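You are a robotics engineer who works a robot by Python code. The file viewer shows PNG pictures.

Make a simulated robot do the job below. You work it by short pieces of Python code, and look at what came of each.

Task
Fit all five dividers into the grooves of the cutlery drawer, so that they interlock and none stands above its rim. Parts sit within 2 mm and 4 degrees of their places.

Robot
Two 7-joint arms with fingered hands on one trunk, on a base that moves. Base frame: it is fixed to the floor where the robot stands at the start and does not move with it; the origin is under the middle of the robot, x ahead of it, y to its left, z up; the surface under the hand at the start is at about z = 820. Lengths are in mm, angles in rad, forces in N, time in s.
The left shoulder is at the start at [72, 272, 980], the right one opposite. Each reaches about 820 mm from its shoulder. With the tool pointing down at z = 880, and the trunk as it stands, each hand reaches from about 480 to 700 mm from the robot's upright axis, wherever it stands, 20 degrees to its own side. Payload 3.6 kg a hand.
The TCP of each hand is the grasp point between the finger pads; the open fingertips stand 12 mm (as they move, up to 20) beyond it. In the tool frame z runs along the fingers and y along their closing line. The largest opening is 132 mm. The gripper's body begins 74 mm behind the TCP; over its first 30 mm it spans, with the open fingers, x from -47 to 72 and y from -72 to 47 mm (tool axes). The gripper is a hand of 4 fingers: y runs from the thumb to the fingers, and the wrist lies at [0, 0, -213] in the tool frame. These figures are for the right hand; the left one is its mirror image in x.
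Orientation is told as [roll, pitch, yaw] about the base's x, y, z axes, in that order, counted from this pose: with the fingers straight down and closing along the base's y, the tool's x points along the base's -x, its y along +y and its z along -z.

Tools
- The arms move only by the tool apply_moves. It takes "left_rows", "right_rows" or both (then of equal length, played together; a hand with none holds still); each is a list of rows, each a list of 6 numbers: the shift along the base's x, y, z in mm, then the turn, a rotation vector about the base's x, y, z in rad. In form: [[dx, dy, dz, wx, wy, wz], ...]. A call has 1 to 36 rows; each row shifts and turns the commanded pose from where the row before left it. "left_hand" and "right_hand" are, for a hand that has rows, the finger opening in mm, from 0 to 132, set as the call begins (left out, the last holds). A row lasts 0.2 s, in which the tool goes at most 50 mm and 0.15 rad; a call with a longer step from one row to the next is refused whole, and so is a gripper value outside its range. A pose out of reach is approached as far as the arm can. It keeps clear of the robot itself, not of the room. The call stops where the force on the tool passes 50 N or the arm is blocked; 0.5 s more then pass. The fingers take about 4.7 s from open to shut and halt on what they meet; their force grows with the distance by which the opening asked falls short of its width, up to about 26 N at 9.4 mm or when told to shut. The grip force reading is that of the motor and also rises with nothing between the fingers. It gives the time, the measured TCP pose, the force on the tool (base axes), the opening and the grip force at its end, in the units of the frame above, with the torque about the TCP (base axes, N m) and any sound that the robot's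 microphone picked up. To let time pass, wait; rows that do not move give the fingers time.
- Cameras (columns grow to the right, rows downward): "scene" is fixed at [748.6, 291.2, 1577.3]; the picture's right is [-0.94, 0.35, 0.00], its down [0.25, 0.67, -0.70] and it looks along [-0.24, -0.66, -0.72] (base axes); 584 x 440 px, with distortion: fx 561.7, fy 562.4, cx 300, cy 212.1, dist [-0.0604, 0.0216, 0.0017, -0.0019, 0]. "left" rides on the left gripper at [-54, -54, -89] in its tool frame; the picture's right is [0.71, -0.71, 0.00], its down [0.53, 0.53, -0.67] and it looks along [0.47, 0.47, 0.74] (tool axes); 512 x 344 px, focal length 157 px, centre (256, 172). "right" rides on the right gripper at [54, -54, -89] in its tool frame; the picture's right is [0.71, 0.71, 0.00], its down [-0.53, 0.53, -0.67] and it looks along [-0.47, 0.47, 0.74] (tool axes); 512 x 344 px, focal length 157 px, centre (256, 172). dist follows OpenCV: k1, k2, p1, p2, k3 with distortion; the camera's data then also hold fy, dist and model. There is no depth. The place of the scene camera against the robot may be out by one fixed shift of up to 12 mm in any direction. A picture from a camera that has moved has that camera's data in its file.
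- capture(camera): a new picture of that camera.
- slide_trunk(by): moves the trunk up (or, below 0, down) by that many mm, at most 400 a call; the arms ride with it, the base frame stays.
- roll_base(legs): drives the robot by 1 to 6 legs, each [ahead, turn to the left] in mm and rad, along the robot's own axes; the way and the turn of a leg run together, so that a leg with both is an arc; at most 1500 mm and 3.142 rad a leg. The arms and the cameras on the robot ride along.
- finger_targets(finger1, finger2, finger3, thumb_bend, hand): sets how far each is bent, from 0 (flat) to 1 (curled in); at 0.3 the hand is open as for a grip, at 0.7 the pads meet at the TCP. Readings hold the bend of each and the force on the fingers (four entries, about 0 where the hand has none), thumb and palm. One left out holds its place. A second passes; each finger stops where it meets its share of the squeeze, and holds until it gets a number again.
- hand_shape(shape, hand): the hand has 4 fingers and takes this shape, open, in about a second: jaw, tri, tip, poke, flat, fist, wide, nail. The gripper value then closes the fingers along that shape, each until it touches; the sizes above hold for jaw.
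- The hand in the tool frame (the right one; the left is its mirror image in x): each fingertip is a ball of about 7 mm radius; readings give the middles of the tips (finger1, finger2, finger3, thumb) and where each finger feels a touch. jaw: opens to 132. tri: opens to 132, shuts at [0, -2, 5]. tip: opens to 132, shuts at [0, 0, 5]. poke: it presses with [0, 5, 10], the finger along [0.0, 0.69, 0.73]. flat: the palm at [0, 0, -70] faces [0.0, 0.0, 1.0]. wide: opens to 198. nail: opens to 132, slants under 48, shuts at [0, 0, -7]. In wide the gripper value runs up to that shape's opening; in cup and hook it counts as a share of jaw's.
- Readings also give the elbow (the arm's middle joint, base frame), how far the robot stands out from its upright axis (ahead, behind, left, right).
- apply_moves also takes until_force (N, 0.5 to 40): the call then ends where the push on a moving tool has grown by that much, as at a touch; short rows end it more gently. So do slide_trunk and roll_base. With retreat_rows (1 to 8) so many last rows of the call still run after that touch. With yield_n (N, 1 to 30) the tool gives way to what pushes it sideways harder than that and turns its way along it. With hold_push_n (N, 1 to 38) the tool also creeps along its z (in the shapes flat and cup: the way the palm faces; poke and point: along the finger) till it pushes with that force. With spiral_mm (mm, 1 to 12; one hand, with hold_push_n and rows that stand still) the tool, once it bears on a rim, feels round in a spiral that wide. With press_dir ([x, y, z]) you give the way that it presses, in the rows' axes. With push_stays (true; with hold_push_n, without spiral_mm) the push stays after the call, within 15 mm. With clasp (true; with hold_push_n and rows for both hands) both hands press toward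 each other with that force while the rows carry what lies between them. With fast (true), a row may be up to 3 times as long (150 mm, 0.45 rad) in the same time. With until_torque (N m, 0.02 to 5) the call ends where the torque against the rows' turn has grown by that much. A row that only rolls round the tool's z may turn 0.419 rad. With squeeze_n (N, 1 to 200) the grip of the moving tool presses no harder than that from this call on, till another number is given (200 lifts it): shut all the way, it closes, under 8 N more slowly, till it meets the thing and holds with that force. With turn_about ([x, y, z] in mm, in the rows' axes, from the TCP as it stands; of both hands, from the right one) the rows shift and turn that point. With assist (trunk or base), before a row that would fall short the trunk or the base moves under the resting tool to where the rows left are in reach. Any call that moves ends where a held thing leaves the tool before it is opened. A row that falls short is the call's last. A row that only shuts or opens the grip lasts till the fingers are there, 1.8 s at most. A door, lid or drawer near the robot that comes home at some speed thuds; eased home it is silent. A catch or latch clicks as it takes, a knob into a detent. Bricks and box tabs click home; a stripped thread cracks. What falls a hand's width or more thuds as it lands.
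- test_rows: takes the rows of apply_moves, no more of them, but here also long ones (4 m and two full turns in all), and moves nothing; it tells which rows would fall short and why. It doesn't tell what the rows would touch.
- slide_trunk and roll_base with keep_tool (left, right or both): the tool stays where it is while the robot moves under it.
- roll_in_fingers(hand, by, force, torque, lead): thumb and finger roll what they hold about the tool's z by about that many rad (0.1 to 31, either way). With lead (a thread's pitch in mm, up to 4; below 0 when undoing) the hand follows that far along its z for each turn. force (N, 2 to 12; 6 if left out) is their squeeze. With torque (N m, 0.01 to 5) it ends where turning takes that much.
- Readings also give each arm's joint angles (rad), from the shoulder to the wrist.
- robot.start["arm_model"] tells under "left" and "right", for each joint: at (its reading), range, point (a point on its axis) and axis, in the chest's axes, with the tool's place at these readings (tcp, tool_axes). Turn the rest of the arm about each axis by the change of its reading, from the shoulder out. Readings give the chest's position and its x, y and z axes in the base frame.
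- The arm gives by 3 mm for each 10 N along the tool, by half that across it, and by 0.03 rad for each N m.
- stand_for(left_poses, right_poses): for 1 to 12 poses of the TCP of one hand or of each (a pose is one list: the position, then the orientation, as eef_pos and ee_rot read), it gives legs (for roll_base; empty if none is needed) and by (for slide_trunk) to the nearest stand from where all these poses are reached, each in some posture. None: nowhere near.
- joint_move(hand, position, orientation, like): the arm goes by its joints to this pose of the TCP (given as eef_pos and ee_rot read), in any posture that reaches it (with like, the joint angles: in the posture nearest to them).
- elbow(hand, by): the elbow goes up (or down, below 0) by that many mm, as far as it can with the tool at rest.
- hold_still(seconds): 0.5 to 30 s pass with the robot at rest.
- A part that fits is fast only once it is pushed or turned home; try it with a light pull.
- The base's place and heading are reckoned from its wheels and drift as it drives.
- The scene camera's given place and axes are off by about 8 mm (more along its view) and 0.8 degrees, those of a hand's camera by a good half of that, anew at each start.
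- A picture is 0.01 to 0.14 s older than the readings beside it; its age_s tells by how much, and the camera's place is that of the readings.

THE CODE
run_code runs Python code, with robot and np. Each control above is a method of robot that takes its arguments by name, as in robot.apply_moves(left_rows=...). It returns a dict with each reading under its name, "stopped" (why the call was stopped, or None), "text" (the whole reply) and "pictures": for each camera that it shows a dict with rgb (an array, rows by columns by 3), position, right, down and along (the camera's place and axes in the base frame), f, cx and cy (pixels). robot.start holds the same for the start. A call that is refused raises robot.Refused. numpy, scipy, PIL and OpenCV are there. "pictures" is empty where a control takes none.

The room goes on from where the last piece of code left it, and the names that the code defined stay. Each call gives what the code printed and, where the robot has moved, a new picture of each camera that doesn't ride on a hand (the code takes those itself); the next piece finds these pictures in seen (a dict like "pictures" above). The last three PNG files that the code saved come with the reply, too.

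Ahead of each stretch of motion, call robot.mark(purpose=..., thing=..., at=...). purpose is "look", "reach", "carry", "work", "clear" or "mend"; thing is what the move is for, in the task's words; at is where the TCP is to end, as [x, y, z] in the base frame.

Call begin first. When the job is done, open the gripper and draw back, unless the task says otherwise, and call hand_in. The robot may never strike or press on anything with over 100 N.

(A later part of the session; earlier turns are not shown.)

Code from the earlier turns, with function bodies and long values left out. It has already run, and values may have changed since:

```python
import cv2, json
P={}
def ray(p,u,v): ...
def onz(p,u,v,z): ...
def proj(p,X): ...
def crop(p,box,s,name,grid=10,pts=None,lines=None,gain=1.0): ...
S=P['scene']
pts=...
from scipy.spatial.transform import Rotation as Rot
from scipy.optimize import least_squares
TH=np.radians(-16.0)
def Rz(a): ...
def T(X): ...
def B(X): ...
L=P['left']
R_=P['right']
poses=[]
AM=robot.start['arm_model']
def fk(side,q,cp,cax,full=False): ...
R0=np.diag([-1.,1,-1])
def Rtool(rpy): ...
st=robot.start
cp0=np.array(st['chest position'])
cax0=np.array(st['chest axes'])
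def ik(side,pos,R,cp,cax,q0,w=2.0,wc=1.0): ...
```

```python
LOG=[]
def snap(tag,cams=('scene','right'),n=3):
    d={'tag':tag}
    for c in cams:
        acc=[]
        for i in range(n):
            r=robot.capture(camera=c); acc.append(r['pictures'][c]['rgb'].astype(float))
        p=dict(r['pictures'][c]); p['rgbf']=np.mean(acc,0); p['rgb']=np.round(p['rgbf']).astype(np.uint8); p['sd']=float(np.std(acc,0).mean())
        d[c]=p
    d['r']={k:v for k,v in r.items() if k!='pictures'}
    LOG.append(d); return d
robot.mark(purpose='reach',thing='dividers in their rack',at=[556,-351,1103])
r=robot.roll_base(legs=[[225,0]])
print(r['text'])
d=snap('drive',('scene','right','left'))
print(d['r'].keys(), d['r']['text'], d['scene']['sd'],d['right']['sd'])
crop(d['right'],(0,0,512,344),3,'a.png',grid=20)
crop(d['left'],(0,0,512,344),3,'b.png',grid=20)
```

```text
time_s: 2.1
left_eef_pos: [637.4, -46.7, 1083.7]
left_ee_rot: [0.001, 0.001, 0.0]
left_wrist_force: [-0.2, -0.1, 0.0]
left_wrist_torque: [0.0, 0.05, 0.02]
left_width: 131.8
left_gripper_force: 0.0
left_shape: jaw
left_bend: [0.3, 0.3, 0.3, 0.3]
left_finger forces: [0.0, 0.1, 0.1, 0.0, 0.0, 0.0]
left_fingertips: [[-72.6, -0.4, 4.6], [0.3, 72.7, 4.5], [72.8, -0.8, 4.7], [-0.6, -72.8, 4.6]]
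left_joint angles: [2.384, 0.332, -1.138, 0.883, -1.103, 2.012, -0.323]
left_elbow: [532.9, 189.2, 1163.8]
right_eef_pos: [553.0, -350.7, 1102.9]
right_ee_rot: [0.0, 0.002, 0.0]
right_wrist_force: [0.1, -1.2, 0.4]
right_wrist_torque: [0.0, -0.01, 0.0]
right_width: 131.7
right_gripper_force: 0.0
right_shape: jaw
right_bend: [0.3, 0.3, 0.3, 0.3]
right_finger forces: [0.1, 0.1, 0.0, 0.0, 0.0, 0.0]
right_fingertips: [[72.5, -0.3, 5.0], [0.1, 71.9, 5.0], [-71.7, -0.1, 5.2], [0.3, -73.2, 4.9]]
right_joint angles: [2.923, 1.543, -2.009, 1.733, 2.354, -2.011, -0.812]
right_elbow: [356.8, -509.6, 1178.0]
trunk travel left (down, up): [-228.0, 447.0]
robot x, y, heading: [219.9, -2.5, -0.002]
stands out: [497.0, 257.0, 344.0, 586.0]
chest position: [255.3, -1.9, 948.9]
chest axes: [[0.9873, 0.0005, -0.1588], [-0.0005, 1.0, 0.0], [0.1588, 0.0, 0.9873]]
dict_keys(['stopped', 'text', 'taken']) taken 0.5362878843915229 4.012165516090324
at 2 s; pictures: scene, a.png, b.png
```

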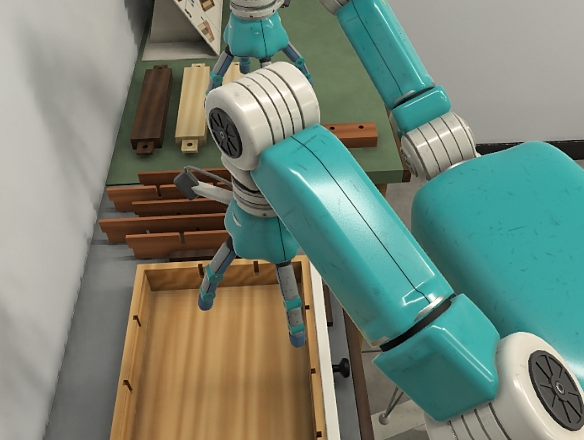

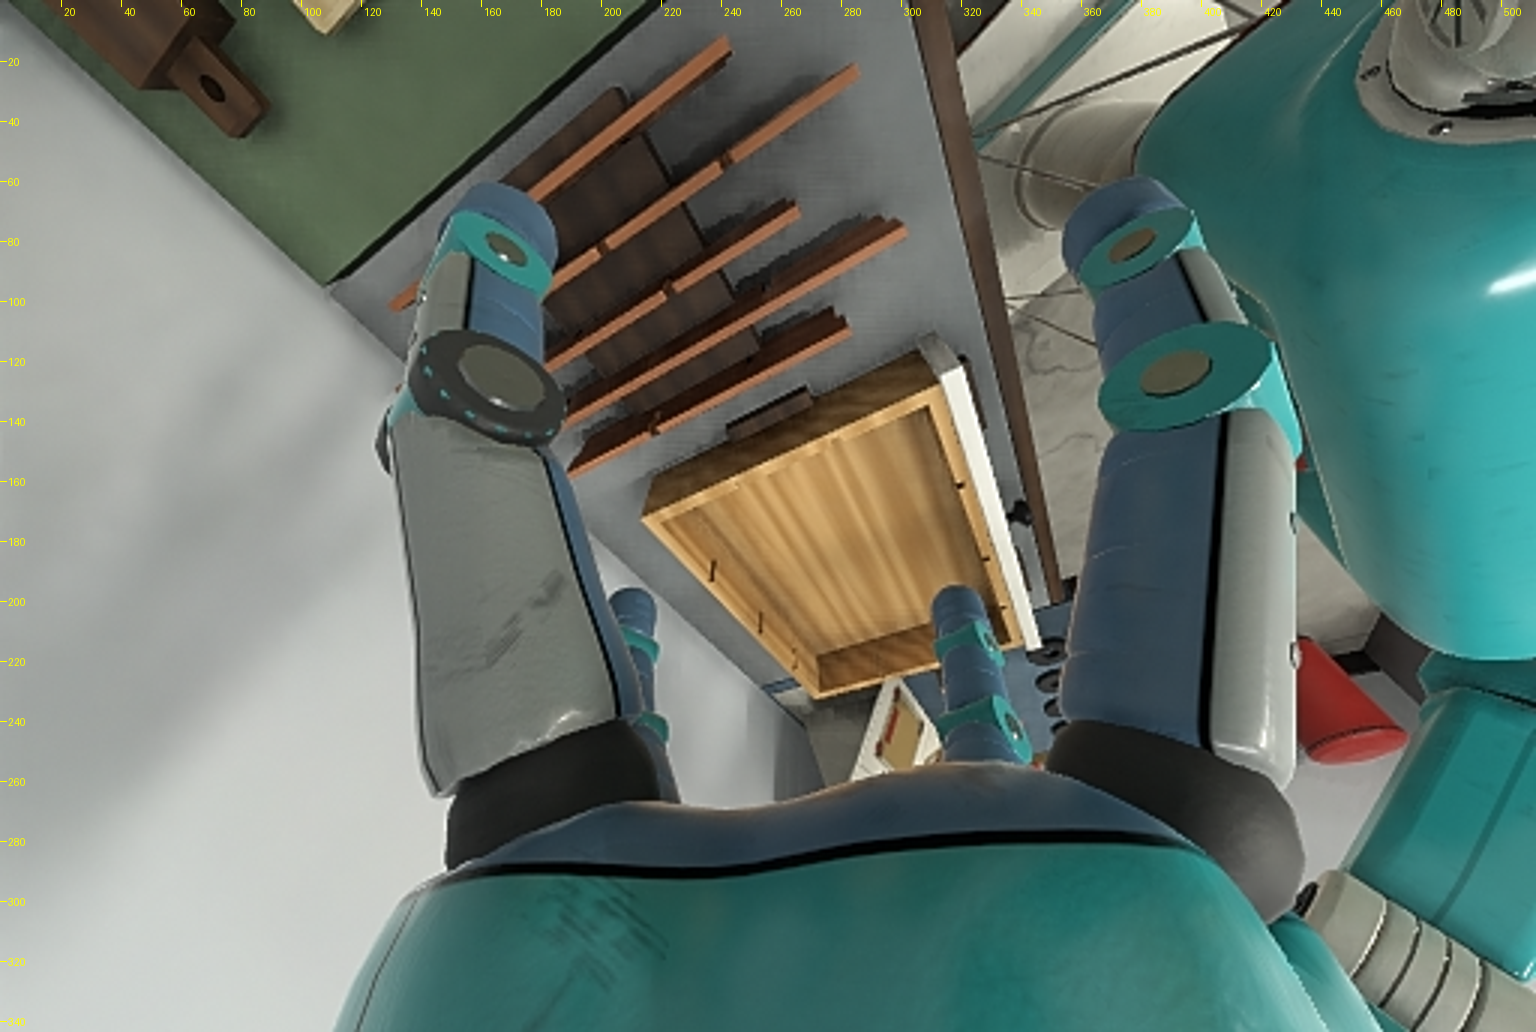

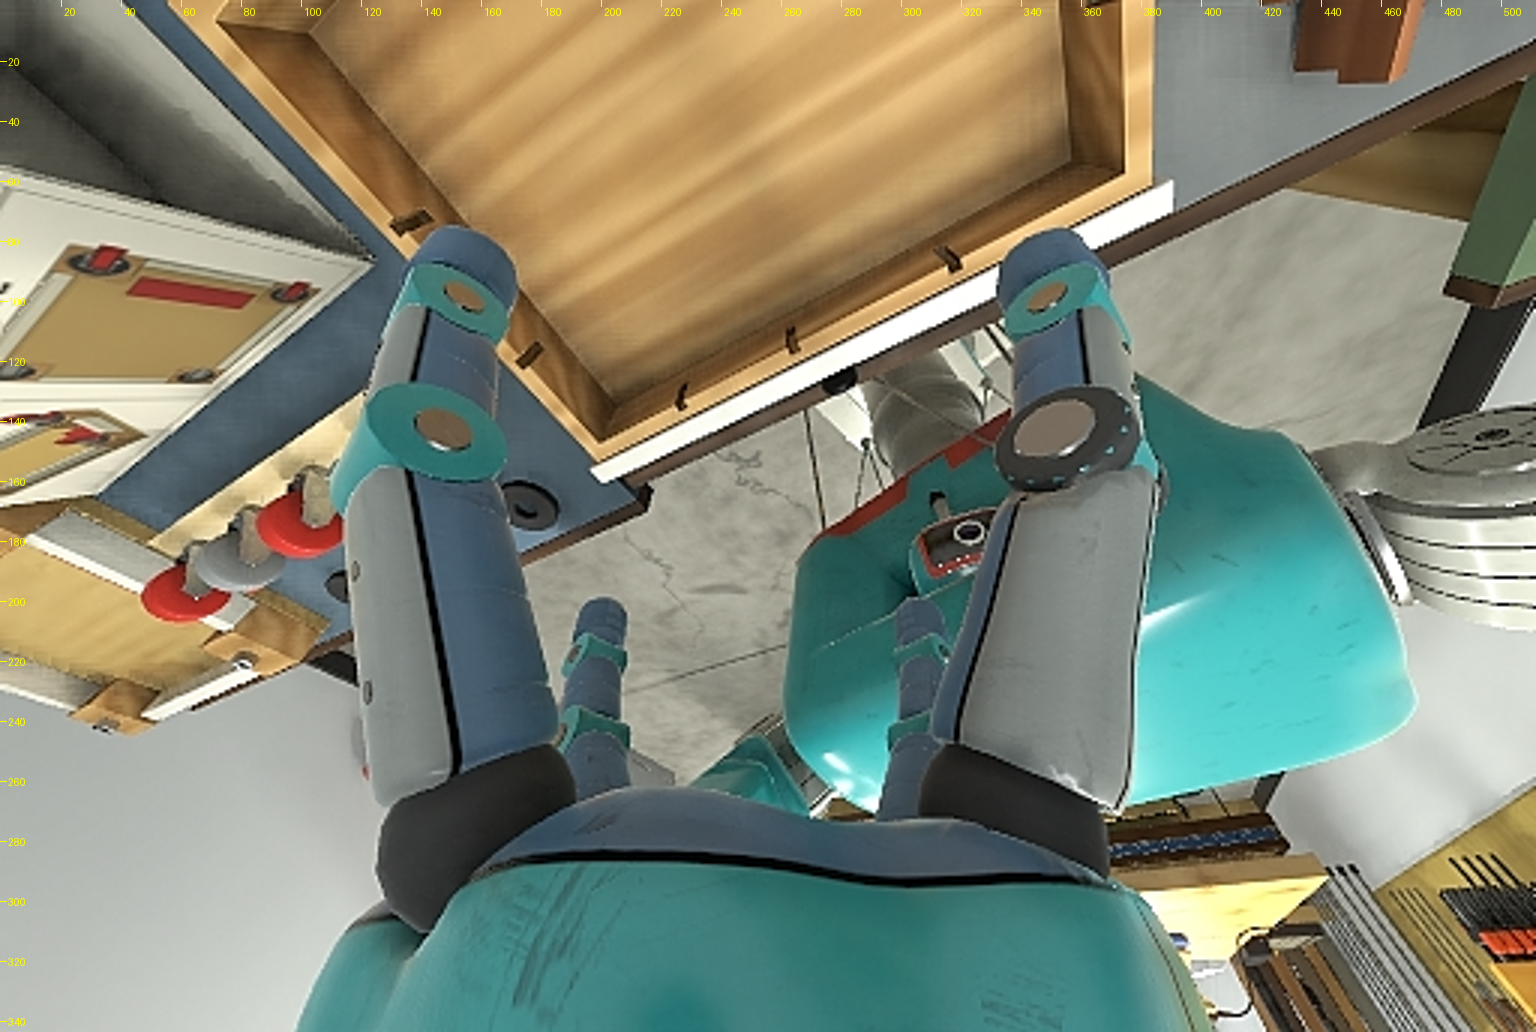

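```python
LAST={k:v for k,v in r.items() if k!='pictures'}
def snap(tag,cams=('scene','right'),n=8):
    d={'tag':tag}
    for c in cams:
        acc=[]
        for i in range(n if c!='scene' else 2):
            rr=robot.capture(camera=c); acc.append(rr['pictures'][c]['rgb'].astype(np.float32))
        p=dict(rr['pictures'][c]); p['rgbf']=np.mean(acc,0); p['rgb']=np.round(p['rgbf']).astype(np.uint8); p['sd']=float(np.std(acc,0).mean())
        d[c]=p
    d['r']=dict(LAST)
    LOG.append(d); return d
LOG.clear()
LOG.append({'tag':'start','scene':P['scene'],'right':P['right'],'left':P['left'],'r':{k:v for k,v in st.items() if k!='pictures'}})
d=snap('drive',('scene','right','left'))
def ease(n):
    s=np.linspace(0,1,n+1); return s*s*(3-2*s)
def rows_to(side,pos,rpy,n,prof=None):
    p0=np.array(LAST[side+'_eef_pos']); Ra=Rot.from_euler('xyz',LAST[side+'_ee_rot']); Rb=Rot.from_euler('xyz',rpy)
    w=(Rb*Ra.inv()).as_rotvec(); ds=np.diff(ease(n) if prof is None else prof)
    return [list(map(float,np.r_[(np.array(pos)-p0)*k,w*k])) for k in ds]
def show(r):
    print('t',r['time_s'],'stop',r['stopped'],'| T',T(r['right_eef_pos']),'rot',r['right_ee_rot'],'F(T)',T(r['right_wrist_force']),'M(T)',T(r['right_wrist_torque']),'w',r['right_width'],'g',r['right_gripper_force'],'ff',r['right_finger forces'])
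    ex=[l for l in r['text'].split('\n') if not l.startswith(('left_','right_','time_s','trunk travel','robot x','stands out','chest '))]
    if ex: print(ex)
def mv(**k):
    global LAST
    r=robot.apply_moves(**k); LAST={a:b for a,b in r.items() if a!='pictures'}; show(r); return r
Y0=np.radians(29)
lr=rows_to('left',[640,290,1060],[0,0,0.5],18); rr=rows_to('right',B([766,-287,925]),[0,0,Y0],18)
print(robot.test_rows(left_rows=lr,right_rows=rr)['text'])
```

```text
every row is in reach
left fingertips at the last pose, as now bent (base frame): [[703.0, 325.0, 1057.0], [604.0, 354.0, 1057.0], [575.0, 255.0, 1057.0], [674.0, 226.0, 1057.0]]
right fingertips at the last pose, as now bent (base frame): [[592.0, -522.0, 921.0], [620.0, -424.0, 921.0], [718.0, -452.0, 921.0], [691.0, -551.0, 921.0]]
at 2 s; pictures: scene
```

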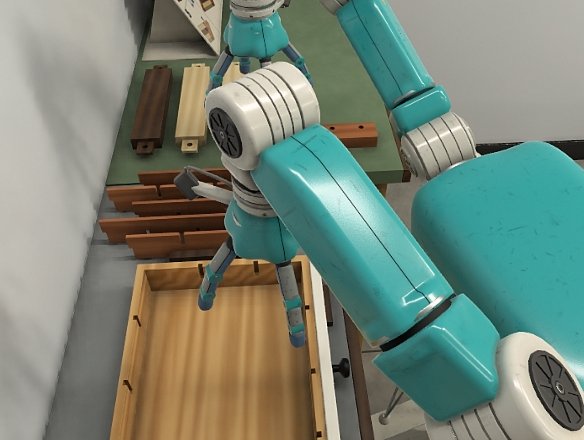

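```python
def tri(obs):
    A=np.zeros((3,3));b=np.zeros(3);rs=[]
    for p,u,v in obs:
        o,dd=ray(p,u,v); M=np.eye(3)-np.outer(dd,dd); A+=M;b+=M@o; rs.append((M,o))
    X=np.linalg.solve(A,b); return X,[round(float(np.linalg.norm(M@(X-o))),1) for M,o in rs]
X,e=tri([(S,304.3,178.8),(d['right'],284.5,22.5)]); print(T(X),e)
X2,e=tri([(S,300.7,260.7),(d['right'],309.5,134),(d['left'],374,57)]); print(T(X2),e)
if X[2]<890:
    robot.mark(purpose='reach',thing='long divider with its slots up',at=[float(x) for x in B([766,-287,925])])
    r=mv(left_rows=lr,right_rows=rr,right_hand=36)
    print(r['text'])
    d=snap('preD2')
    crop(d['right'],(0,0,512,344),3,'a.png',grid=20)
    crop(d['scene'],(90,60,330,280),5,'b.png',grid=20)
```

```text
[ 566.79 -240.49  914.45] [11.7, 11.7]
[584.16 -55.09 896.46] [17.8, 14.0, 13.4]
at 2 s; pictures: none, as the robot has not moved
```

```python
crop(d['right'],(180,0,360,130),8,'a.png')
crop(d['right'],(180,110,360,245),8,'b.png')
crop(d['left'],(60,0,400,170),4,'c.png',grid=20)
print({k:v for k,v in d['right'].items() if not k.startswith('rgb')})
print({k:v for k,v in d['left'].items() if not k.startswith('rgb')})
print({k:v for k,v in d['scene'].items() if not k.startswith('rgb')})
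for z in (870,):
    print(T(onz(d['right'],284.5,22.5,z)),T(onz(S,304.3,178.8,z)))
    print(T(onz(d['right'],309.5,134,z+5)),T(onz(d['left'],374,57,z+5)),T(onz(S,300.7,260.7,z+5)),T(onz(P['right'],240.5,185,z+5)))
```

```text
{'position': array([ 499.2, -404.6, 1191.8]), 'right': array([-0.71,  0.71,  0.  ]), 'down': array([0.53, 0.53, 0.67]), 'along': array([ 0.47,  0.47, -0.74]), 'f': 157.1, 'cx': 256.0, 'cy': 172.0, 'age_s': 0.099, 'sd': 6.162193298339844}
{'position': array([ 692.3, -100.5, 1173.8]), 'right': array([-0.71, -0.71,  0.  ]), 'down': array([-0.53,  0.52,  0.67]), 'along': array([-0.47,  0.47, -0.74]), 'f': 157.1, 'cx': 256.0, 'cy': 172.0, 'age_s': 0.077, 'sd': 6.902952194213867}
{'position': array([ 748.6,  291.2, 1577.3]), 'right': array([-0.94,  0.35,  0.  ]), 'down': array([ 0.25,  0.67, -0.7 ]), 'along': array([-0.24, -0.66, -0.72]), 'f': 561.7, 'cx': 300.0, 'cy': 212.1, 'fy': 562.4, 'dist': array([-0.06,  0.02,  0.  , -0.  ,  0.  ]), 'model': 'radial', 'age_s': 0.095, 'sd': 0.4002523124217987}
[ 549.13 -239.16  870.  ] [ 574.49 -287.02  870.  ]
[569.04 -44.44 875.  ] [578.19 -50.58 875.  ] [596.06 -87.37 875.  ] [581.86 -39.53 875.  ]
at 2 s; pictures: a.png, b.png, c.png
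```

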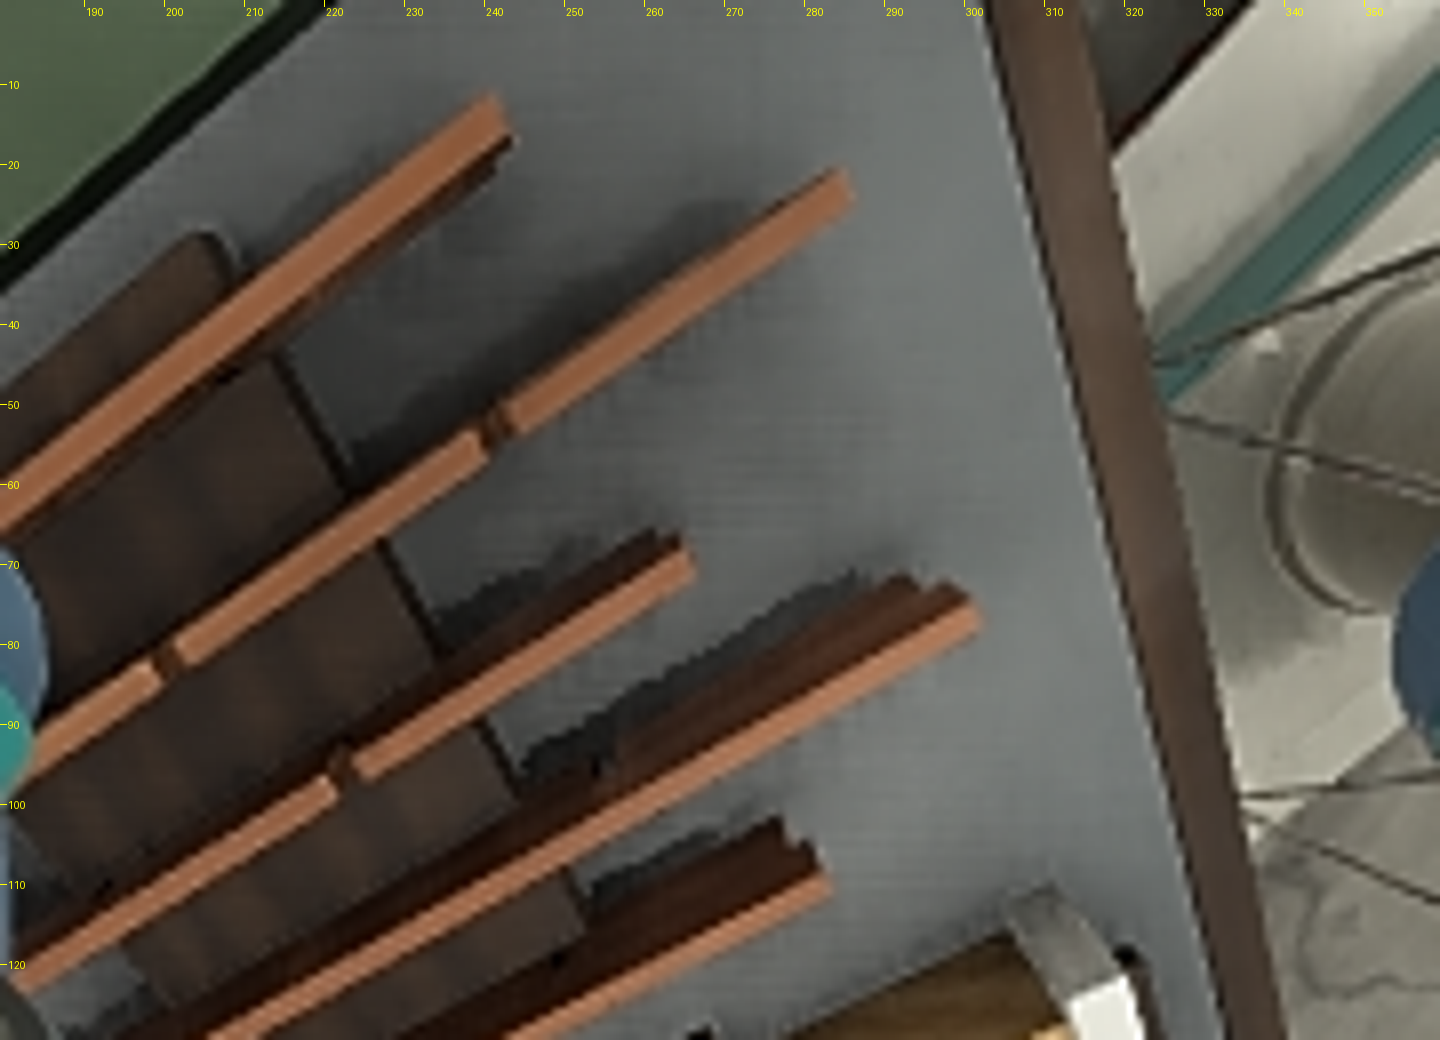

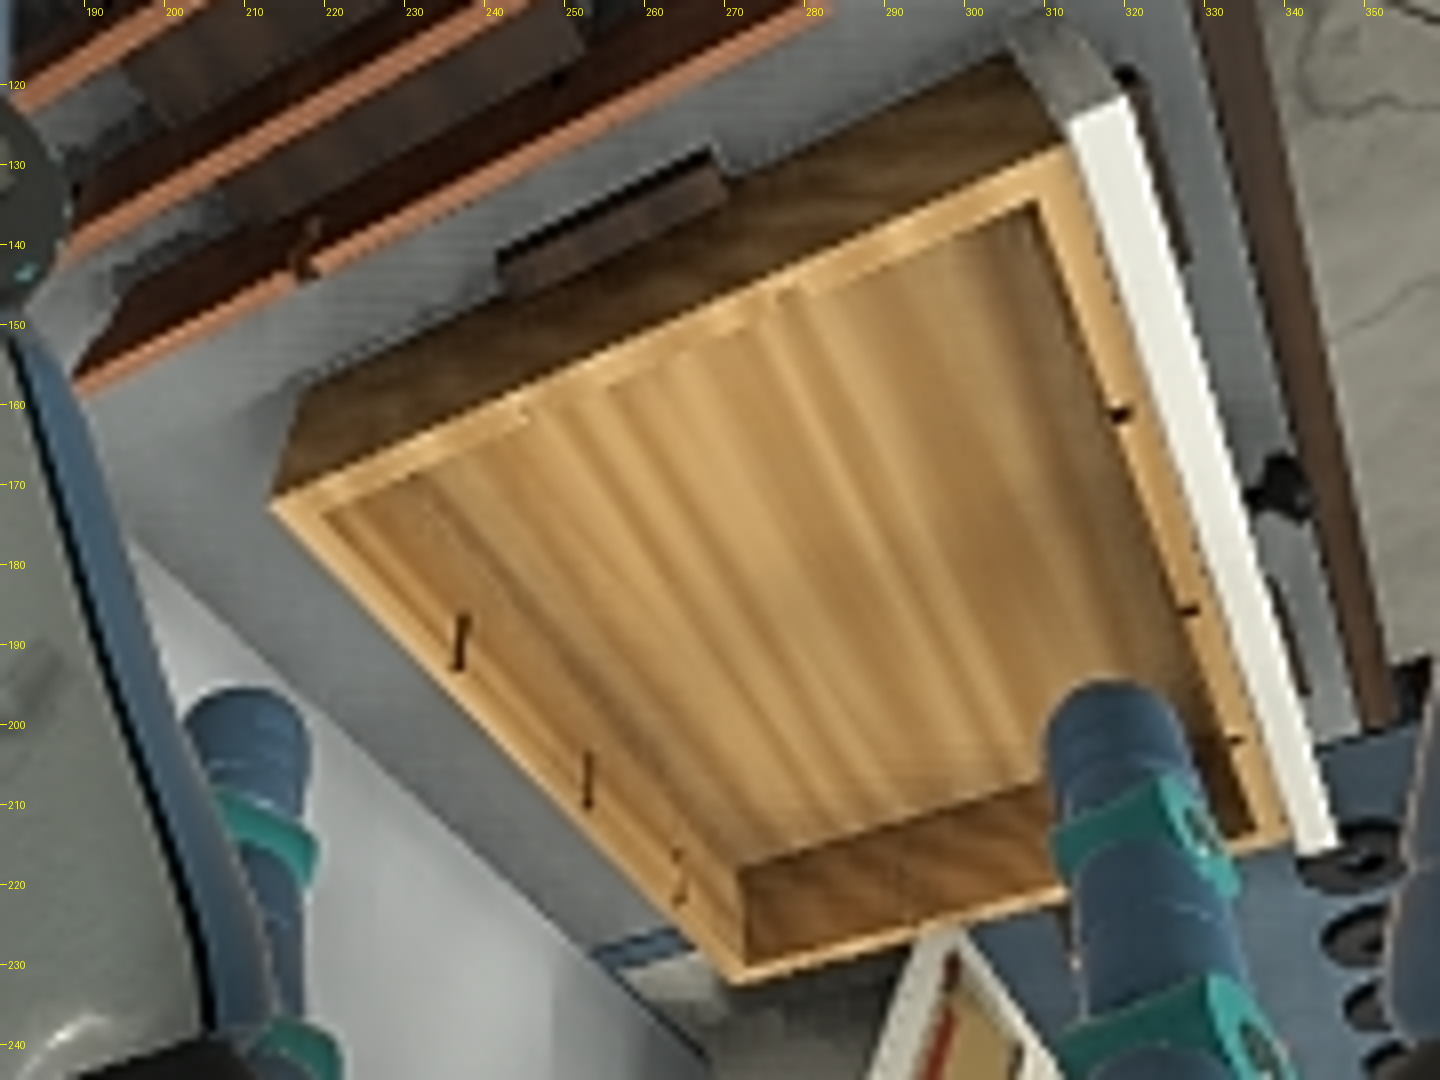

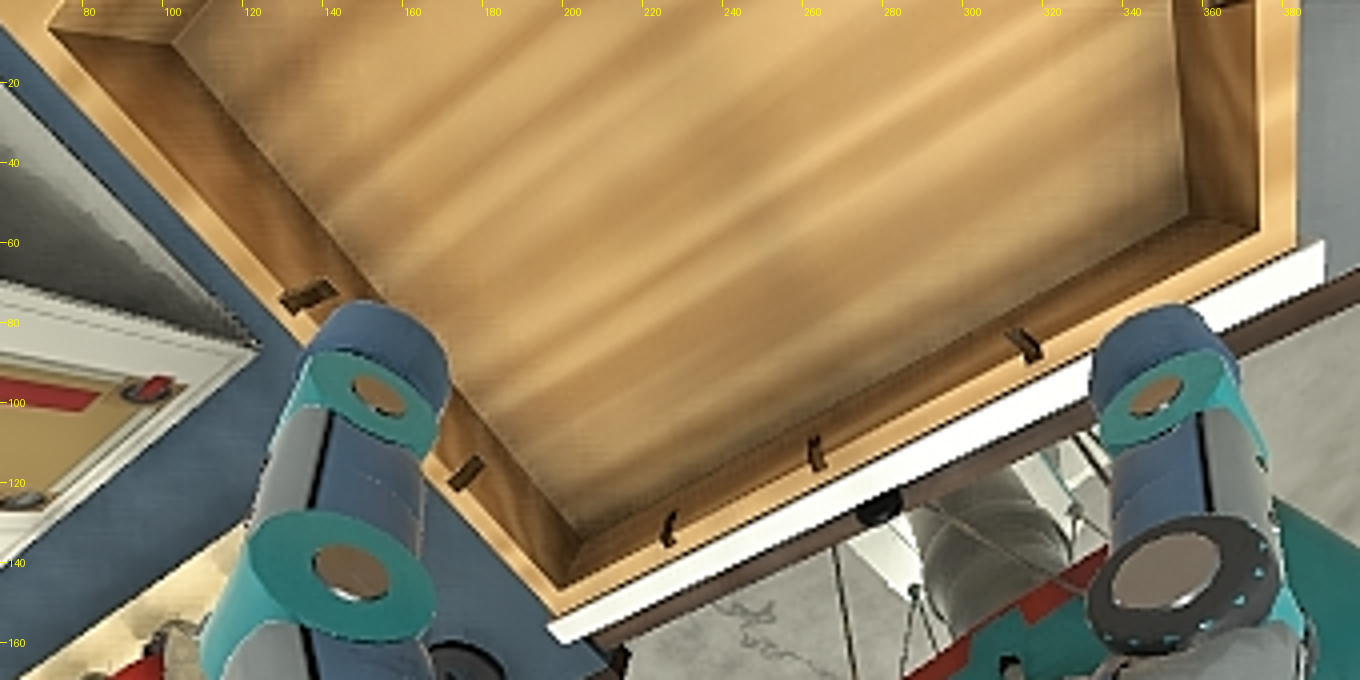

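```python
def tips(rd,side): return np.array(rd[side+'_fingertips'])@Rtool(rd[side+'_ee_rot']).T+rd[side+'_eef_pos']
crop(S,(340,40,520,290),5,'a.png',pts=np.r_[proj(S,tips(LOG[0]['r'],'left')),proj(S,tips(LOG[0]['r'],'right'))])
crop(LOG[1]['scene'],(180,40,330,360),4,'b.png',pts=np.r_[proj(S,tips(LOG[1]['r'],'left')),proj(S,tips(LOG[1]['r'],'right'))])
crop(LOG[1]['right'],(120,40,420,230),4,'c.png',pts=proj(LOG[1]['right'],tips(LOG[1]['r'],'right')),grid=20)
for i in (0,1):
    for s in('left','right'): print(i,s,proj(S,tips(LOG[i]['r'],s)).tolist())
for s in('left','right'): print(proj(LOG[1][s],tips(LOG[1]['r'],s)))
```

```text
0 left [[412.0921322896435, 261.635508796472], [502.4163264572983, 292.17865629268533], [517.7236576229213, 228.90751298963926], [435.4566098087133, 204.19068071446827]]
0 right [[450.13319204733364, 74.22162006915204], [433.1439727394645, 108.32957136635308], [367.8566939413197, 91.70151627363538], [388.6906764187933, 59.44775740102426]]
1 left [[223.08906442975973, 317.98307679640095], [313.06883553910916, 354.78955667205446], [350.1632392557887, 279.3516319087845], [267.27249260223766, 250.34319195685657]]
1 right [[320.1429255129223, 101.53802496702124], [290.3278950148419, 140.85169841625685], [225.5876772068377, 122.19232256420202], [258.8556440888254, 85.24234206318997]]
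[[165.25  91.38]
 [205.05 204.26]
 [308.95 203.67]
 [349.21  91.04]]
[[348.63  91.7 ]
 [307.46 204.4 ]
 [204.19 204.1 ]
 [161.54  90.55]]
at 2 s; pictures: a.png, b.png, c.png
```

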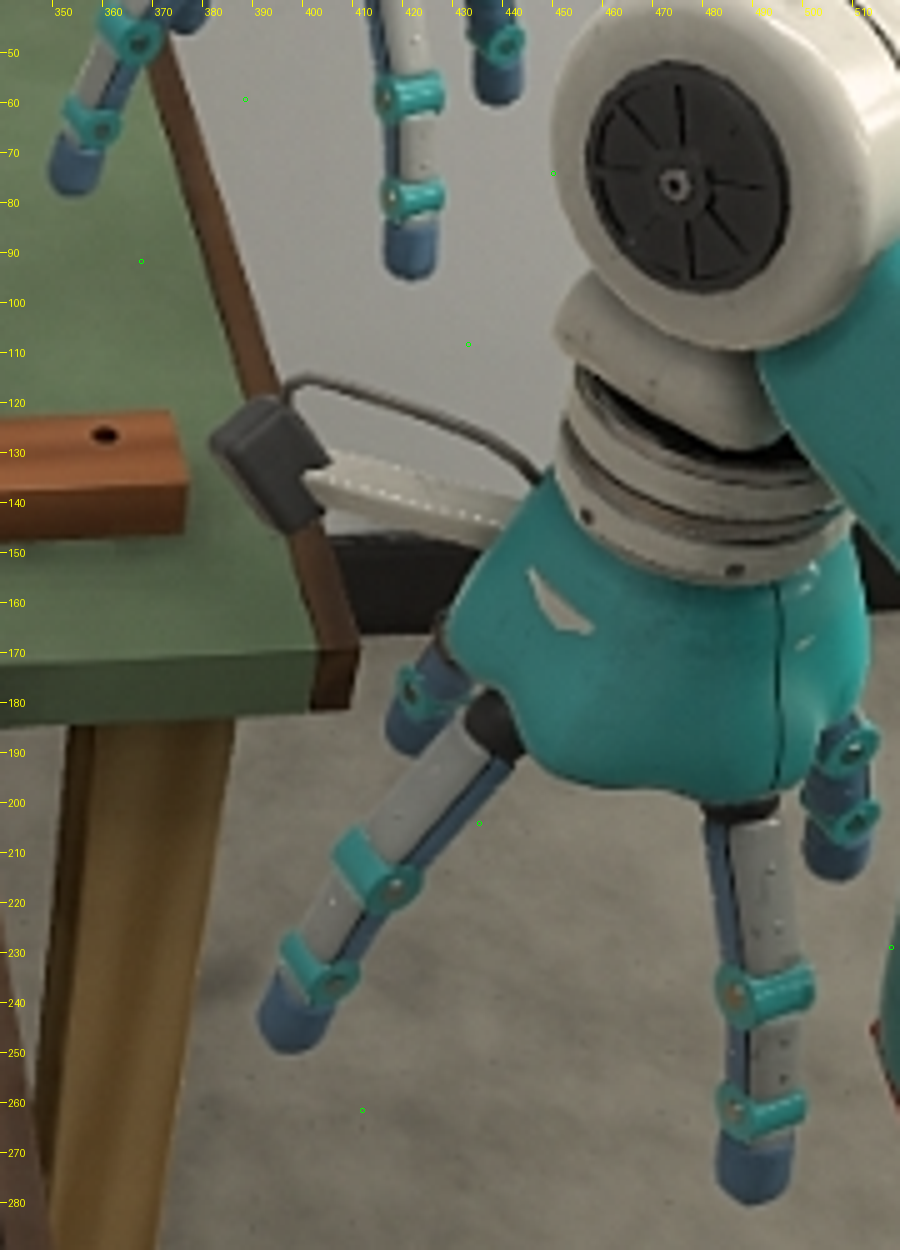

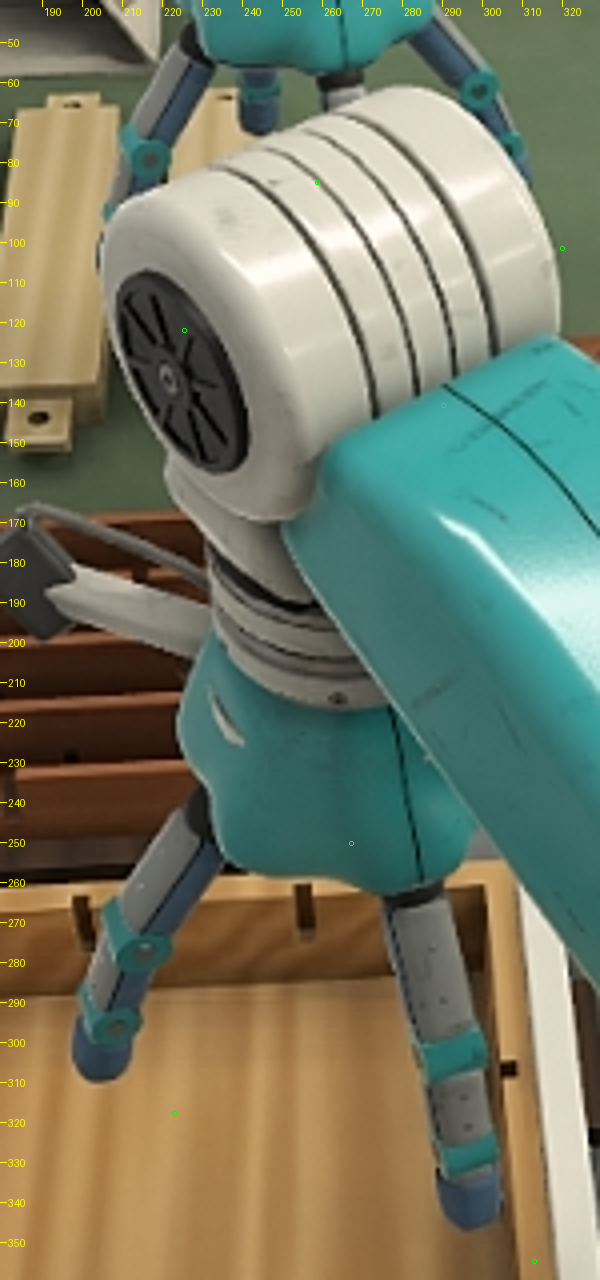

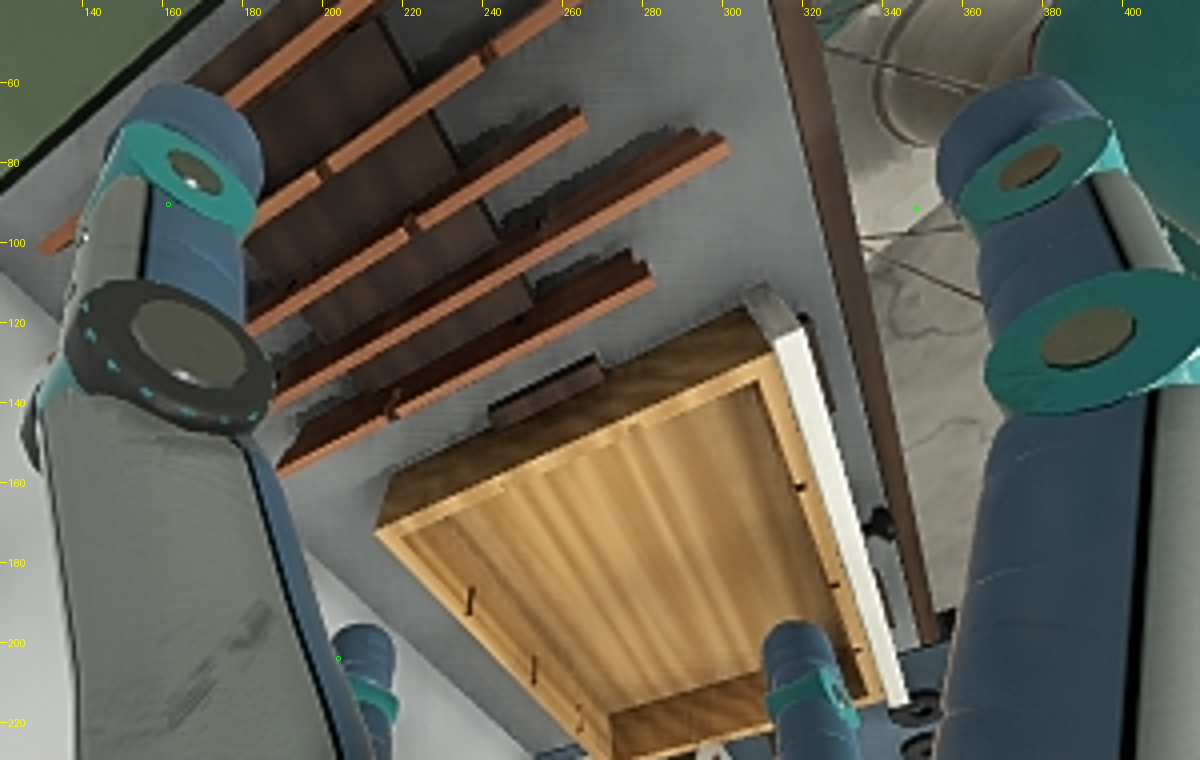

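```python
PAR={};PRI={}
def par(n,v,s=None,m=None):
    PAR[n]=float(v); PRI[n]=(float(v if m is None else m),s if s else 1e3)
for c,s,a in (('scene',12,0.014),('right',4,0.009),('left',4,0.009)):
    for i in range(3): par(f'{c}_t{i}',0,s); par(f'{c}_r{i}',0,a)
par('odx',0,4);par('ody',0,3);par('odh',0,0.006)
for n,v in dict(du=580,dv=-50,dz=875,dyaw=0,W=250,Lb=354,a1=73,a2=162,b1=89,b2=194.4,b3=283,wt=12,fd=50,gw=7,gd=7,gh=25,Ls=262,Ll=366,h=48,th=6,tab=6.5,sw=8,zt=870).items(): par(n,v)
par('gw',7,1);par('gd',7,1);par('th',6,1);par('sw',8,1);par('tab',6.5,1);par('gh',25,2)
for i,v in enumerate((-328,-287,-247,-207,-167)):
    par(f'D{i+1}u',740);par(f'D{i+1}v',v+40);par(f'D{i+1}y',0,0.02);par(f'D{i+1}l',0,0.02)
def rod(w): return cv2.Rodrigues(np.array(w,float))[0]
def vec(p,n): return np.array([p[n+'0'],p[n+'1'],p[n+'2']])
def addview(i,c,st_=0.5,sr=0.002):
    for k in range(3): par(f'v{i}{c}_t{k}',0,st_); par(f'v{i}{c}_r{k}',0,sr)
RT=Rz(TH)
def odo(p,i):
    if i>0: return np.eye(3),np.zeros(3)
    return Rz(p['odh']),np.array([p['odx'],p['ody'],0])
def cam(p,i,c):
    # camera in TABLE frame
    q=LOG[i][c]; A=np.stack([q['right'],q['down'],q['along']],1); U,_,Vt=np.linalg.svd(A); A=U@Vt
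    o=np.array(q['position'],float)+A@vec(p,c+'_t'); A=A@rod(vec(p,c+'_r'))
    if c!='scene':
        if f'v{i}{c}_t0' in p:
            o=o+vec(p,f'v{i}{c}_t'); A=rod(vec(p,f'v{i}{c}_r'))@A
        Ro,to=odo(p,i); o=Ro@o+to; A=Ro@A
    A=RT.T@A
    return dict(position=T(o),right=A[:,0],down=A[:,1],along=A[:,2],f=q['f'],fy=q.get('fy',q['f']),cx=q['cx']+p['pc'],cy=q['cy']+p['pc'],dist=q.get('dist'))
par('pc',-0.25,0.3)
def DR(p,X): return np.array(X,float)@Rz(p['dyaw']).T+[p['du'],p['dv'],p['dz']]
def RK(p,k,X): return np.array(X,float)@(Rz(p[k+'y'])@rod([p[k+'l'],0,0])).T+[p[k+'u'],p[k+'v'],p['zt']]
OBS=[]
def ob(i,c,expr,uv,s=0.5): OBS.append((i,c,eval('lambda p:'+expr),np.array(uv,float),s,expr))
def TIP(p,i,side,k):
    Ro,to=odo(p,i); return T(Ro@tips(LOG[i]['r'],side)[k]+to)
for i in (0,1):
    for c in('left','right'): addview(i,c)
for i,s,k,uv in [(0,'left',0,(398,243.3)),(0,'left',1,(490.3,273)),(0,'left',2,(507,209.5)),(0,'left',3,(422,185)),(0,'right',0,(439.2,56)),(0,'right',1,(421.8,90.3)),(0,'right',2,(354.3,73.8)),(1,'left',0,(204.8,302.7)),(1,'left',1,(296.8,339)),(1,'right',3,(244.3,68.7))]:
    ob(i,'scene',f'TIP(p,{i},"{s}",{k})',uv,1.0)
for s,k,uv,sg in [('right',3,(166,79),3),('right',0,(373,77),3),('right',2,(210.3,203.5),1.5),('right',1,(318.7,203),1.5),('left',0,(153,92),3),('left',3,(351,92),3),('left',1,(200.5,207),1.5),('left',2,(306,207),1.5)]:
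    ob(1,s,f'TIP(p,1,"{s}",{k})',uv,sg)
def dr(a,b,z='0'):
    import re
    f=lambda e:re.sub(r'([A-Za-z]\w*)',r'p["\1"]',e)
    return f'DR(p,[{f(a)},{f(b)},{f(z)}])'
def rk(k,a,b='0',z='0'):
    import re
    f=lambda e:re.sub(r'([A-Za-z]\w*)',r'p["\1"]',e)
    return f'RK(p,"{k}",[{f(a)},{f(b)},{f(z)}])'
for e,uv in [(dr('W+wt','-wt'),(137,264)),(dr('W','0'),(144,269.7)),(dr('0','0'),(300.7,260.7)),(dr('a2','-gd'),(199.7,263.5)),(dr('a1','-gd'),(255.2,260.4)),(dr('W+gd/2','b1'),(135,317)),(dr('W+gd/2','b2'),(125,382)),(dr('-gd/2','b1'),(306.8,306.7)),(dr('-gd/2','b2'),(312.8,370.5)),(dr('-gd/2','b3'),(318.8,433.5)),(dr('W','0','-fd'),(151,290.3)),(dr('0','0','-fd'),(300.3,282)),
  (rk('D1','Ls/2'),(137.3,172.3)),(rk('D1','-Ls/2'),(275.5,165.8)),(rk('D1','a2-W/2'),(187.6,170.3)),(rk('D2','Ll/2'),(106,189)),(rk('D2','-Ll/2'),(304.3,178.8)),(rk('D2','Lb/2-b1'),(157.4,185.9)),(rk('D2','Lb/2-b2'),(214.4,183.1)),(rk('D2','Lb/2-b3'),(262.4,180.6)),
  (rk('D3','Ls/2'),(131.6,202.6)),(rk('D3','-Ls/2'),(277.4,195)),(rk('D3','W/2-a2'),(225.2,197.7)),(rk('D4','Ll/2'),(98.3,220.5)),(rk('D4','-Ll/2'),(308,209.3)),(rk('D5','Ls/2'),(125.3,236)),(rk('D5','-Ls/2'),(279.4,227.7)),(rk('D5','a2-W/2'),(181.1,232.9)),
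  (rk('D5','Ls/2-tab','th/2','-h'),(135.5,257.7)),(rk('D5','-Ls/2+tab','th/2','-h'),(276.3,250)),(rk('D4','Ll/2-tab','th/2','-h'),(109.5,242)),(rk('D4','-Ll/2+tab','th/2','-h'),(304.3,231.5))]:
    ob(0,'scene',e,uv,0.4)
for e,uv in [(dr('W+wt','-wt'),(213,172.2)),(dr('W','0'),(220,173.5)),(dr('0','0'),(309,134.7)),(dr('W','Lb'),(272.5,230.5)),(dr('0','Lb'),(336.7,213.2)),(dr('-gd/2','b1'),(319.5,161.2)),(dr('-gd/2','b2'),(328,185.8)),(dr('-gd/2','b3'),(333.7,202)),
  (rk('D1','-Ls/2'),(242,13)),(rk('D1','Ls/2'),(130,102)),(rk('D2','-Ll/2'),(285.6,22.6)),(rk('D2','Lb/2-b3'),(241.3,54.1)),(rk('D2','Lb/2-b2'),(200.3,82.4)),(rk('D3','-Ls/2'),(265.8,69.5)),(rk('D3','W/2-a2'),(222.7,96.4)),(rk('D4','-Ll/2'),(301.7,75.8)),(rk('D5','-Ls/2'),(283,109.4)),(rk('D5','Ls/2'),(189,158.2)),(rk('D5','a2-W/2'),(217.5,143.3))]:
    ob(1,'right',e,uv,0.5)
for e,uv in [(dr('0','0'),(374.3,57)),(dr('W','Lb'),(71.3,7)),(dr('0','Lb'),(199.5,146.5)),(dr('0','0','-fd'),(356.3,52.8)),(dr('W','Lb','-fd'),(102.7,10.3)),(dr('-gd','b1'),(318.7,88.8)),(dr('-gd','b2'),(264.3,116.5)),(dr('-gd','b3'),(226.8,135.7)),(dr('a1','Lb+gd'),(172.5,121.3)),(dr('a2','Lb+gd'),(130.5,76))]:
    ob(1,'left',e,uv,0.6)
for e,uv in [(dr('0','Lb'),(69,58)),(dr('-gd','b3'),(100,33.5))]: ob(0,'left',e,uv,0.6)
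for e,uv in [(dr('0','0'),(240.7,185.3)),(dr('0','Lb'),(285.3,235.3)),(dr('W','Lb'),(236.3,247.3)),(rk('D2','Ll/2'),(102,166.5)),(rk('D4','Ll/2'),(105.8,182)),(rk('D4','-Ll/2'),(224.3,152.3))]: ob(0,'right',e,uv,0.7)
EDG=[]   # (i,c,fn->(A,B) arrays, uv (N,2), normals, sigma)
def resid(p,detail=False):
    cams={}; out=[]
    def gc(i,c):
        k=(0 if c=='scene' else i,c)
        if k not in cams: cams[k]=cam(p,i,c)
        return cams[k]
    grp={}
    for o in OBS: grp.setdefault((o[0],o[1]),[]).append(o)
    for (i,c),os_ in grp.items():
        e=proj(gc(i,c),np.array([o[2](p) for o in os_]))-np.array([o[3] for o in os_])
        s=np.array([o[4] for o in os_])
        if detail:
            for o,ee in zip(os_,e):
                if np.abs(ee).max()>2*o[4]: print(i,c,o[5],ee)
        out.append((e/s[:,None]).ravel())
    for E in EDG:
        e=np.sum((proj(gc(E['i'],E['c']),E['fn'](p))-E['uv'])*E['n'],1)
        if detail: print('edge',E['i'],E['c'],E['name'],len(e),'rms %.2f'%np.sqrt(np.mean(e**2)))
        out.append(e/E['s'])
    return np.concatenate(out)
def solve(free=None,detail=True):
    names=list(PAR) if free is None else list(free)
    m=np.array([PRI[n][0] for n in names]); s=np.array([PRI[n][1] for n in names])
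    sc=np.array([0.003 if (PRI[n][1]<0.25 and n!='pc') or n=='dyaw' else 1 for n in names])
    def f(x):
        p=dict(PAR); p.update(zip(names,x)); e=resid(p)
        e=np.sign(e)*np.sqrt(2*4*(np.sqrt(1+e*e/4)-1))
        return np.r_[e,(x-m)/s]
    x=np.array([PAR[n] for n in names])
    for it in range(8):
        e=f(x); J=np.stack([(f(x+np.eye(len(x))[k]*sc[k]*1e-3)-e)/1e-3 for k in range(len(x))],1)
        dx=-np.linalg.lstsq(J,e,rcond=None)[0]; a=1
        while np.sum(f(x+a*dx*sc)**2)>e@e and a>0.02: a/=2
        x=x+a*dx*sc
        if np.abs(a*dx).max()<0.02: break
    PAR.update(zip(names,map(float,x)))
    global SD
    SD=dict(zip(names,np.sqrt(np.diag(np.linalg.inv(J.T@J)))*sc))
    if detail: resid(PAR,True); print('chi2',round(float(np.sum(f(x)**2)),1),len(e),'it',it)
def pp(*pre): print('  '.join(f'{n}={PAR[n]:.4g}' if abs(PAR[n])<1 and 0 else f'{n}={PAR[n]:.{4 if abs(PAR[n])<0.1 else 2}f}±{SD.get(n,0):.2g}' for n in PAR if n.startswith(pre)))
import time;t0=time.time()
solve(); print(time.time()-t0)
pp('scene','right','left','od','pc');pp('d','W','L','a','b','wt','fd','g','h','t','zt','sw');pp('D')
```

```text
0 scene DR(p,[p["W"]+p["wt"],-p["wt"],0]) [-0.03  3.77]
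0 scene DR(p,[p["W"],0,0]) [-0.04  3.87]
0 scene DR(p,[0,0,0]) [0.07 3.04]
0 scene DR(p,[p["a2"],-p["gd"],0]) [0.13 3.51]
0 scene DR(p,[p["a1"],-p["gd"],0]) [0.24 3.13]
0 scene DR(p,[p["W"]+p["gd"]/2,p["b1"],0]) [0.02 3.89]
0 scene DR(p,[p["W"]+p["gd"]/2,p["b2"],0]) [0.46 4.86]
0 scene DR(p,[-p["gd"]/2,p["b1"],0]) [0.42 2.95]
0 scene DR(p,[-p["gd"]/2,p["b2"],0]) [0.68 3.43]
0 scene DR(p,[-p["gd"]/2,p["b3"],0]) [0.86 4.1 ]
0 scene DR(p,[p["W"],0,-p["fd"]]) [0.2  4.38]
0 scene DR(p,[0,0,-p["fd"]]) [0.71 3.1 ]
0 scene RK(p,"D1",[p["Ls"]/2,0,0]) [0.14 3.52]
0 scene RK(p,"D1",[-p["Ls"]/2,0,0]) [0.1 2.2]
0 scene RK(p,"D1",[p["a2"]-p["W"]/2,0,0]) [-0.31  2.65]
0 scene RK(p,"D2",[p["Ll"]/2,0,0]) [-0.04  2.31]
0 scene RK(p,"D2",[-p["Ll"]/2,0,0]) [0.41 2.23]
0 scene RK(p,"D2",[p["Lb"]/2-p["b1"],0,0]) [-0.28  2.7 ]
0 scene RK(p,"D2",[p["Lb"]/2-p["b2"],0,0]) [-0.04  2.52]
0 scene RK(p,"D2",[p["Lb"]/2-p["b3"],0,0]) [-0.04  2.56]
0 scene RK(p,"D3",[p["Ls"]/2,0,0]) [0.12 3.42]
0 scene RK(p,"D3",[-p["Ls"]/2,0,0]) [0.07 2.39]
0 scene RK(p,"D3",[p["W"]/2-p["a2"],0,0]) [0.04 2.75]
0 scene RK(p,"D4",[p["Ll"]/2,0,0]) [0.25 1.44]
0 scene RK(p,"D4",[-p["Ll"]/2,0,0]) [0.11 2.26]
0 scene RK(p,"D5",[p["Ls"]/2,0,0]) [0.05 3.62]
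0 scene RK(p,"D5",[-p["Ls"]/2,0,0]) [0.1  2.41]
0 scene RK(p,"D5",[p["a2"]-p["W"]/2,0,0]) [-0.11  3.29]
0 scene RK(p,"D5",[p["Ls"]/2-p["tab"],p["th"]/2,-p["h"]]) [0.24 1.59]
0 right RK(p,"D2",[p["Ll"]/2,0,0]) [ 1.44 12.66]
0 right RK(p,"D4",[p["Ll"]/2,0,0]) [22.57 12.38]
0 right RK(p,"D4",[-p["Ll"]/2,0,0]) [-1.14 -1.62]
chi2 1017.4 263 it 7
1.1531248092651367
scene_t0=18.48±1.8  scene_r0=-0.0094±0.004  scene_t1=13.45±2.9  scene_r1=-0.0010±0.0025  scene_t2=13.42±2.7  scene_r2=0.0115±0.0025  right_t0=-7.58±1  right_r0=0.0044±0.0034  right_t1=2.66±1  right_r1=-0.0006±0.0031  right_t2=7.90±1  right_r2=-0.0037±0.0033  left_t0=2.55±1.2  left_r0=0.0000±0.0045  left_t1=-2.22±1.1  left_r1=0.0040±0.0043  left_t2=3.40±1.1  left_r2=-0.0059±0.0032  odx=-0.27±1.1  ody=-2.83±1.6  odh=0.0053±0.0025  pc=-0.30±0.27
du=581.73±0.8  dv=-48.39±1  dz=880.97±1.4  dyaw=-0.0074±0.0028  W=238.88±1.1  Lb=338.42±1.5  a1=69.34±0.74  a2=154.41±0.73  b1=84.06±0.73  b2=184.62±0.88  b3=269.21±1.1  wt=12.11±0.64  fd=54.86±1.2  gw=7.00±1  gd=6.01±0.42  gh=25.00±2  Ls=249.39±1.1  Ll=350.04±1.4  h=47.24±1.4  th=6.09±0.98  tab=6.79±0.44  sw=8.00±1  zt=876.70±1.5
D1u=733.59±1.1  D1v=-276.87±1.2  D1y=-0.0087±0.0041  D1l=0.0000±0.02  D2u=734.24±1.1  D2v=-239.58±1.1  D2y=-0.0168±0.005  D2l=0.0000±0.02  D3u=734.24±1  D3v=-200.79±1.2  D3y=-0.0071±0.0085  D3l=0.0000±0.02  D4u=735.05±1.1  D4v=-165.38±1.2  D4y=-0.0215±0.0047  D4l=0.0034±0.017  D5u=734.99±0.98  D5v=-124.91±1  D5y=-0.0061±0.0055  D5l=0.0010±0.017
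at 2 s; pictures: none, as the robot has not moved
```

```python
OBS=[o for o in OBS if not(o[0]==0 and o[1]=='right' and '[p["Ll"]/2' in o[5])]
ob(0,'right',rk('D1','Ls/2'),(102,166.5),0.7); ob(0,'right',rk('D2','Ll/2'),(105.8,182),0.7)
def solve(free=None,detail=True,iters=15):
    names=list(PAR) if free is None else list(free)
    m=np.array([PRI[n][0] for n in names]); s=np.array([PRI[n][1] for n in names])
    sc=np.array([0.003 if PRI[n][1]<0.25 or n=='dyaw' else 1 for n in names])
    def f(x):
        p=dict(PAR); p.update(zip(names,x)); return np.r_[resid(p),(x-m)/s]
    x=np.array([PAR[n] for n in names]); I=np.eye(len(x))
    for it in range(iters):
        e=f(x); J=np.stack([(f(x+I[k]*sc[k]*1e-3)-e)/1e-3 for k in range(len(x))],1)
        dx=np.zeros(len(x))
        for j in range(6):
            w=(1+((e+J@dx)/2)**2)**(-0.25 if it==0 else -0.5); w[-len(x):]=1
            Jw=J*w[:,None]; H=Jw.T@Jw; dx=-np.linalg.solve(H,Jw.T@(e*w))
        x=x+dx*sc
        if np.abs(dx).max()<0.03: break
    PAR.update(zip(names,map(float,x)))
    SD.update(zip(names,np.sqrt(np.diag(np.linalg.inv(H)))*sc))
    if detail: resid(PAR,True); print('chi2',round(float(np.sum(f(x)**2)),1),len(e),'it',it)
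solve()
pp('scene','right','left','od','pc');pp('d','W','L','a','b','wt','fd','g','h','t','zt','sw');pp('D')
```

```text
1 left TIP(p,1,"left",3) [-6.19 -0.14]
chi2 57.4 263 it 2
scene_t0=13.35±1.5  scene_r0=-0.0112±0.0033  scene_t1=12.74±2.4  scene_r1=0.0057±0.0021  scene_t2=15.04±2.4  scene_r2=0.0066±0.002  right_t0=-7.23±0.99  right_r0=0.0061±0.0032  right_t1=2.68±0.99  right_r1=-0.0026±0.0028  right_t2=6.70±0.96  right_r2=0.0031±0.0029  left_t0=2.77±1.2  left_r0=0.0011±0.0042  left_t1=-1.35±1.1  left_r1=0.0061±0.0039  left_t2=2.35±1  left_r2=-0.0018±0.0031  odx=0.41±1.1  ody=-1.42±1.5  odh=0.0005±0.0023  pc=-0.49±0.26
du=580.85±0.67  dv=-50.02±0.93  dz=884.11±1.2  dyaw=-0.0109±0.0024  W=237.10±1  Lb=336.20±1.3  a1=68.88±0.65  a2=153.38±0.68  b1=83.79±0.53  b2=183.38±0.67  b3=267.35±0.92  wt=12.05±0.54  fd=53.93±0.84  gw=7.00±1  gd=6.01±0.37  gh=25.00±2  Ls=247.89±0.97  Ll=347.32±1.3  h=51.59±1.1  th=6.17±0.98  tab=6.27±0.41  sw=8.00±1  zt=879.81±1.3
D1u=731.08±1  D1v=-277.00±1.1  D1y=-0.0117±0.0037  D1l=0.0000±0.02  D2u=731.74±0.96  D2v=-238.98±1  D2y=-0.0112±0.0036  D2l=0.0000±0.02  D3u=731.95±0.92  D3v=-201.42±1  D3y=-0.0098±0.0051  D3l=0.0000±0.02  D4u=732.40±0.93  D4v=-163.62±0.99  D4y=-0.0100±0.0035  D4l=-0.0002±0.016  D5u=732.80±0.86  D5v=-126.03±0.89  D5y=-0.0098±0.0039  D5l=0.0071±0.016
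at 2 s; pictures: none, as the robot has not moved
```

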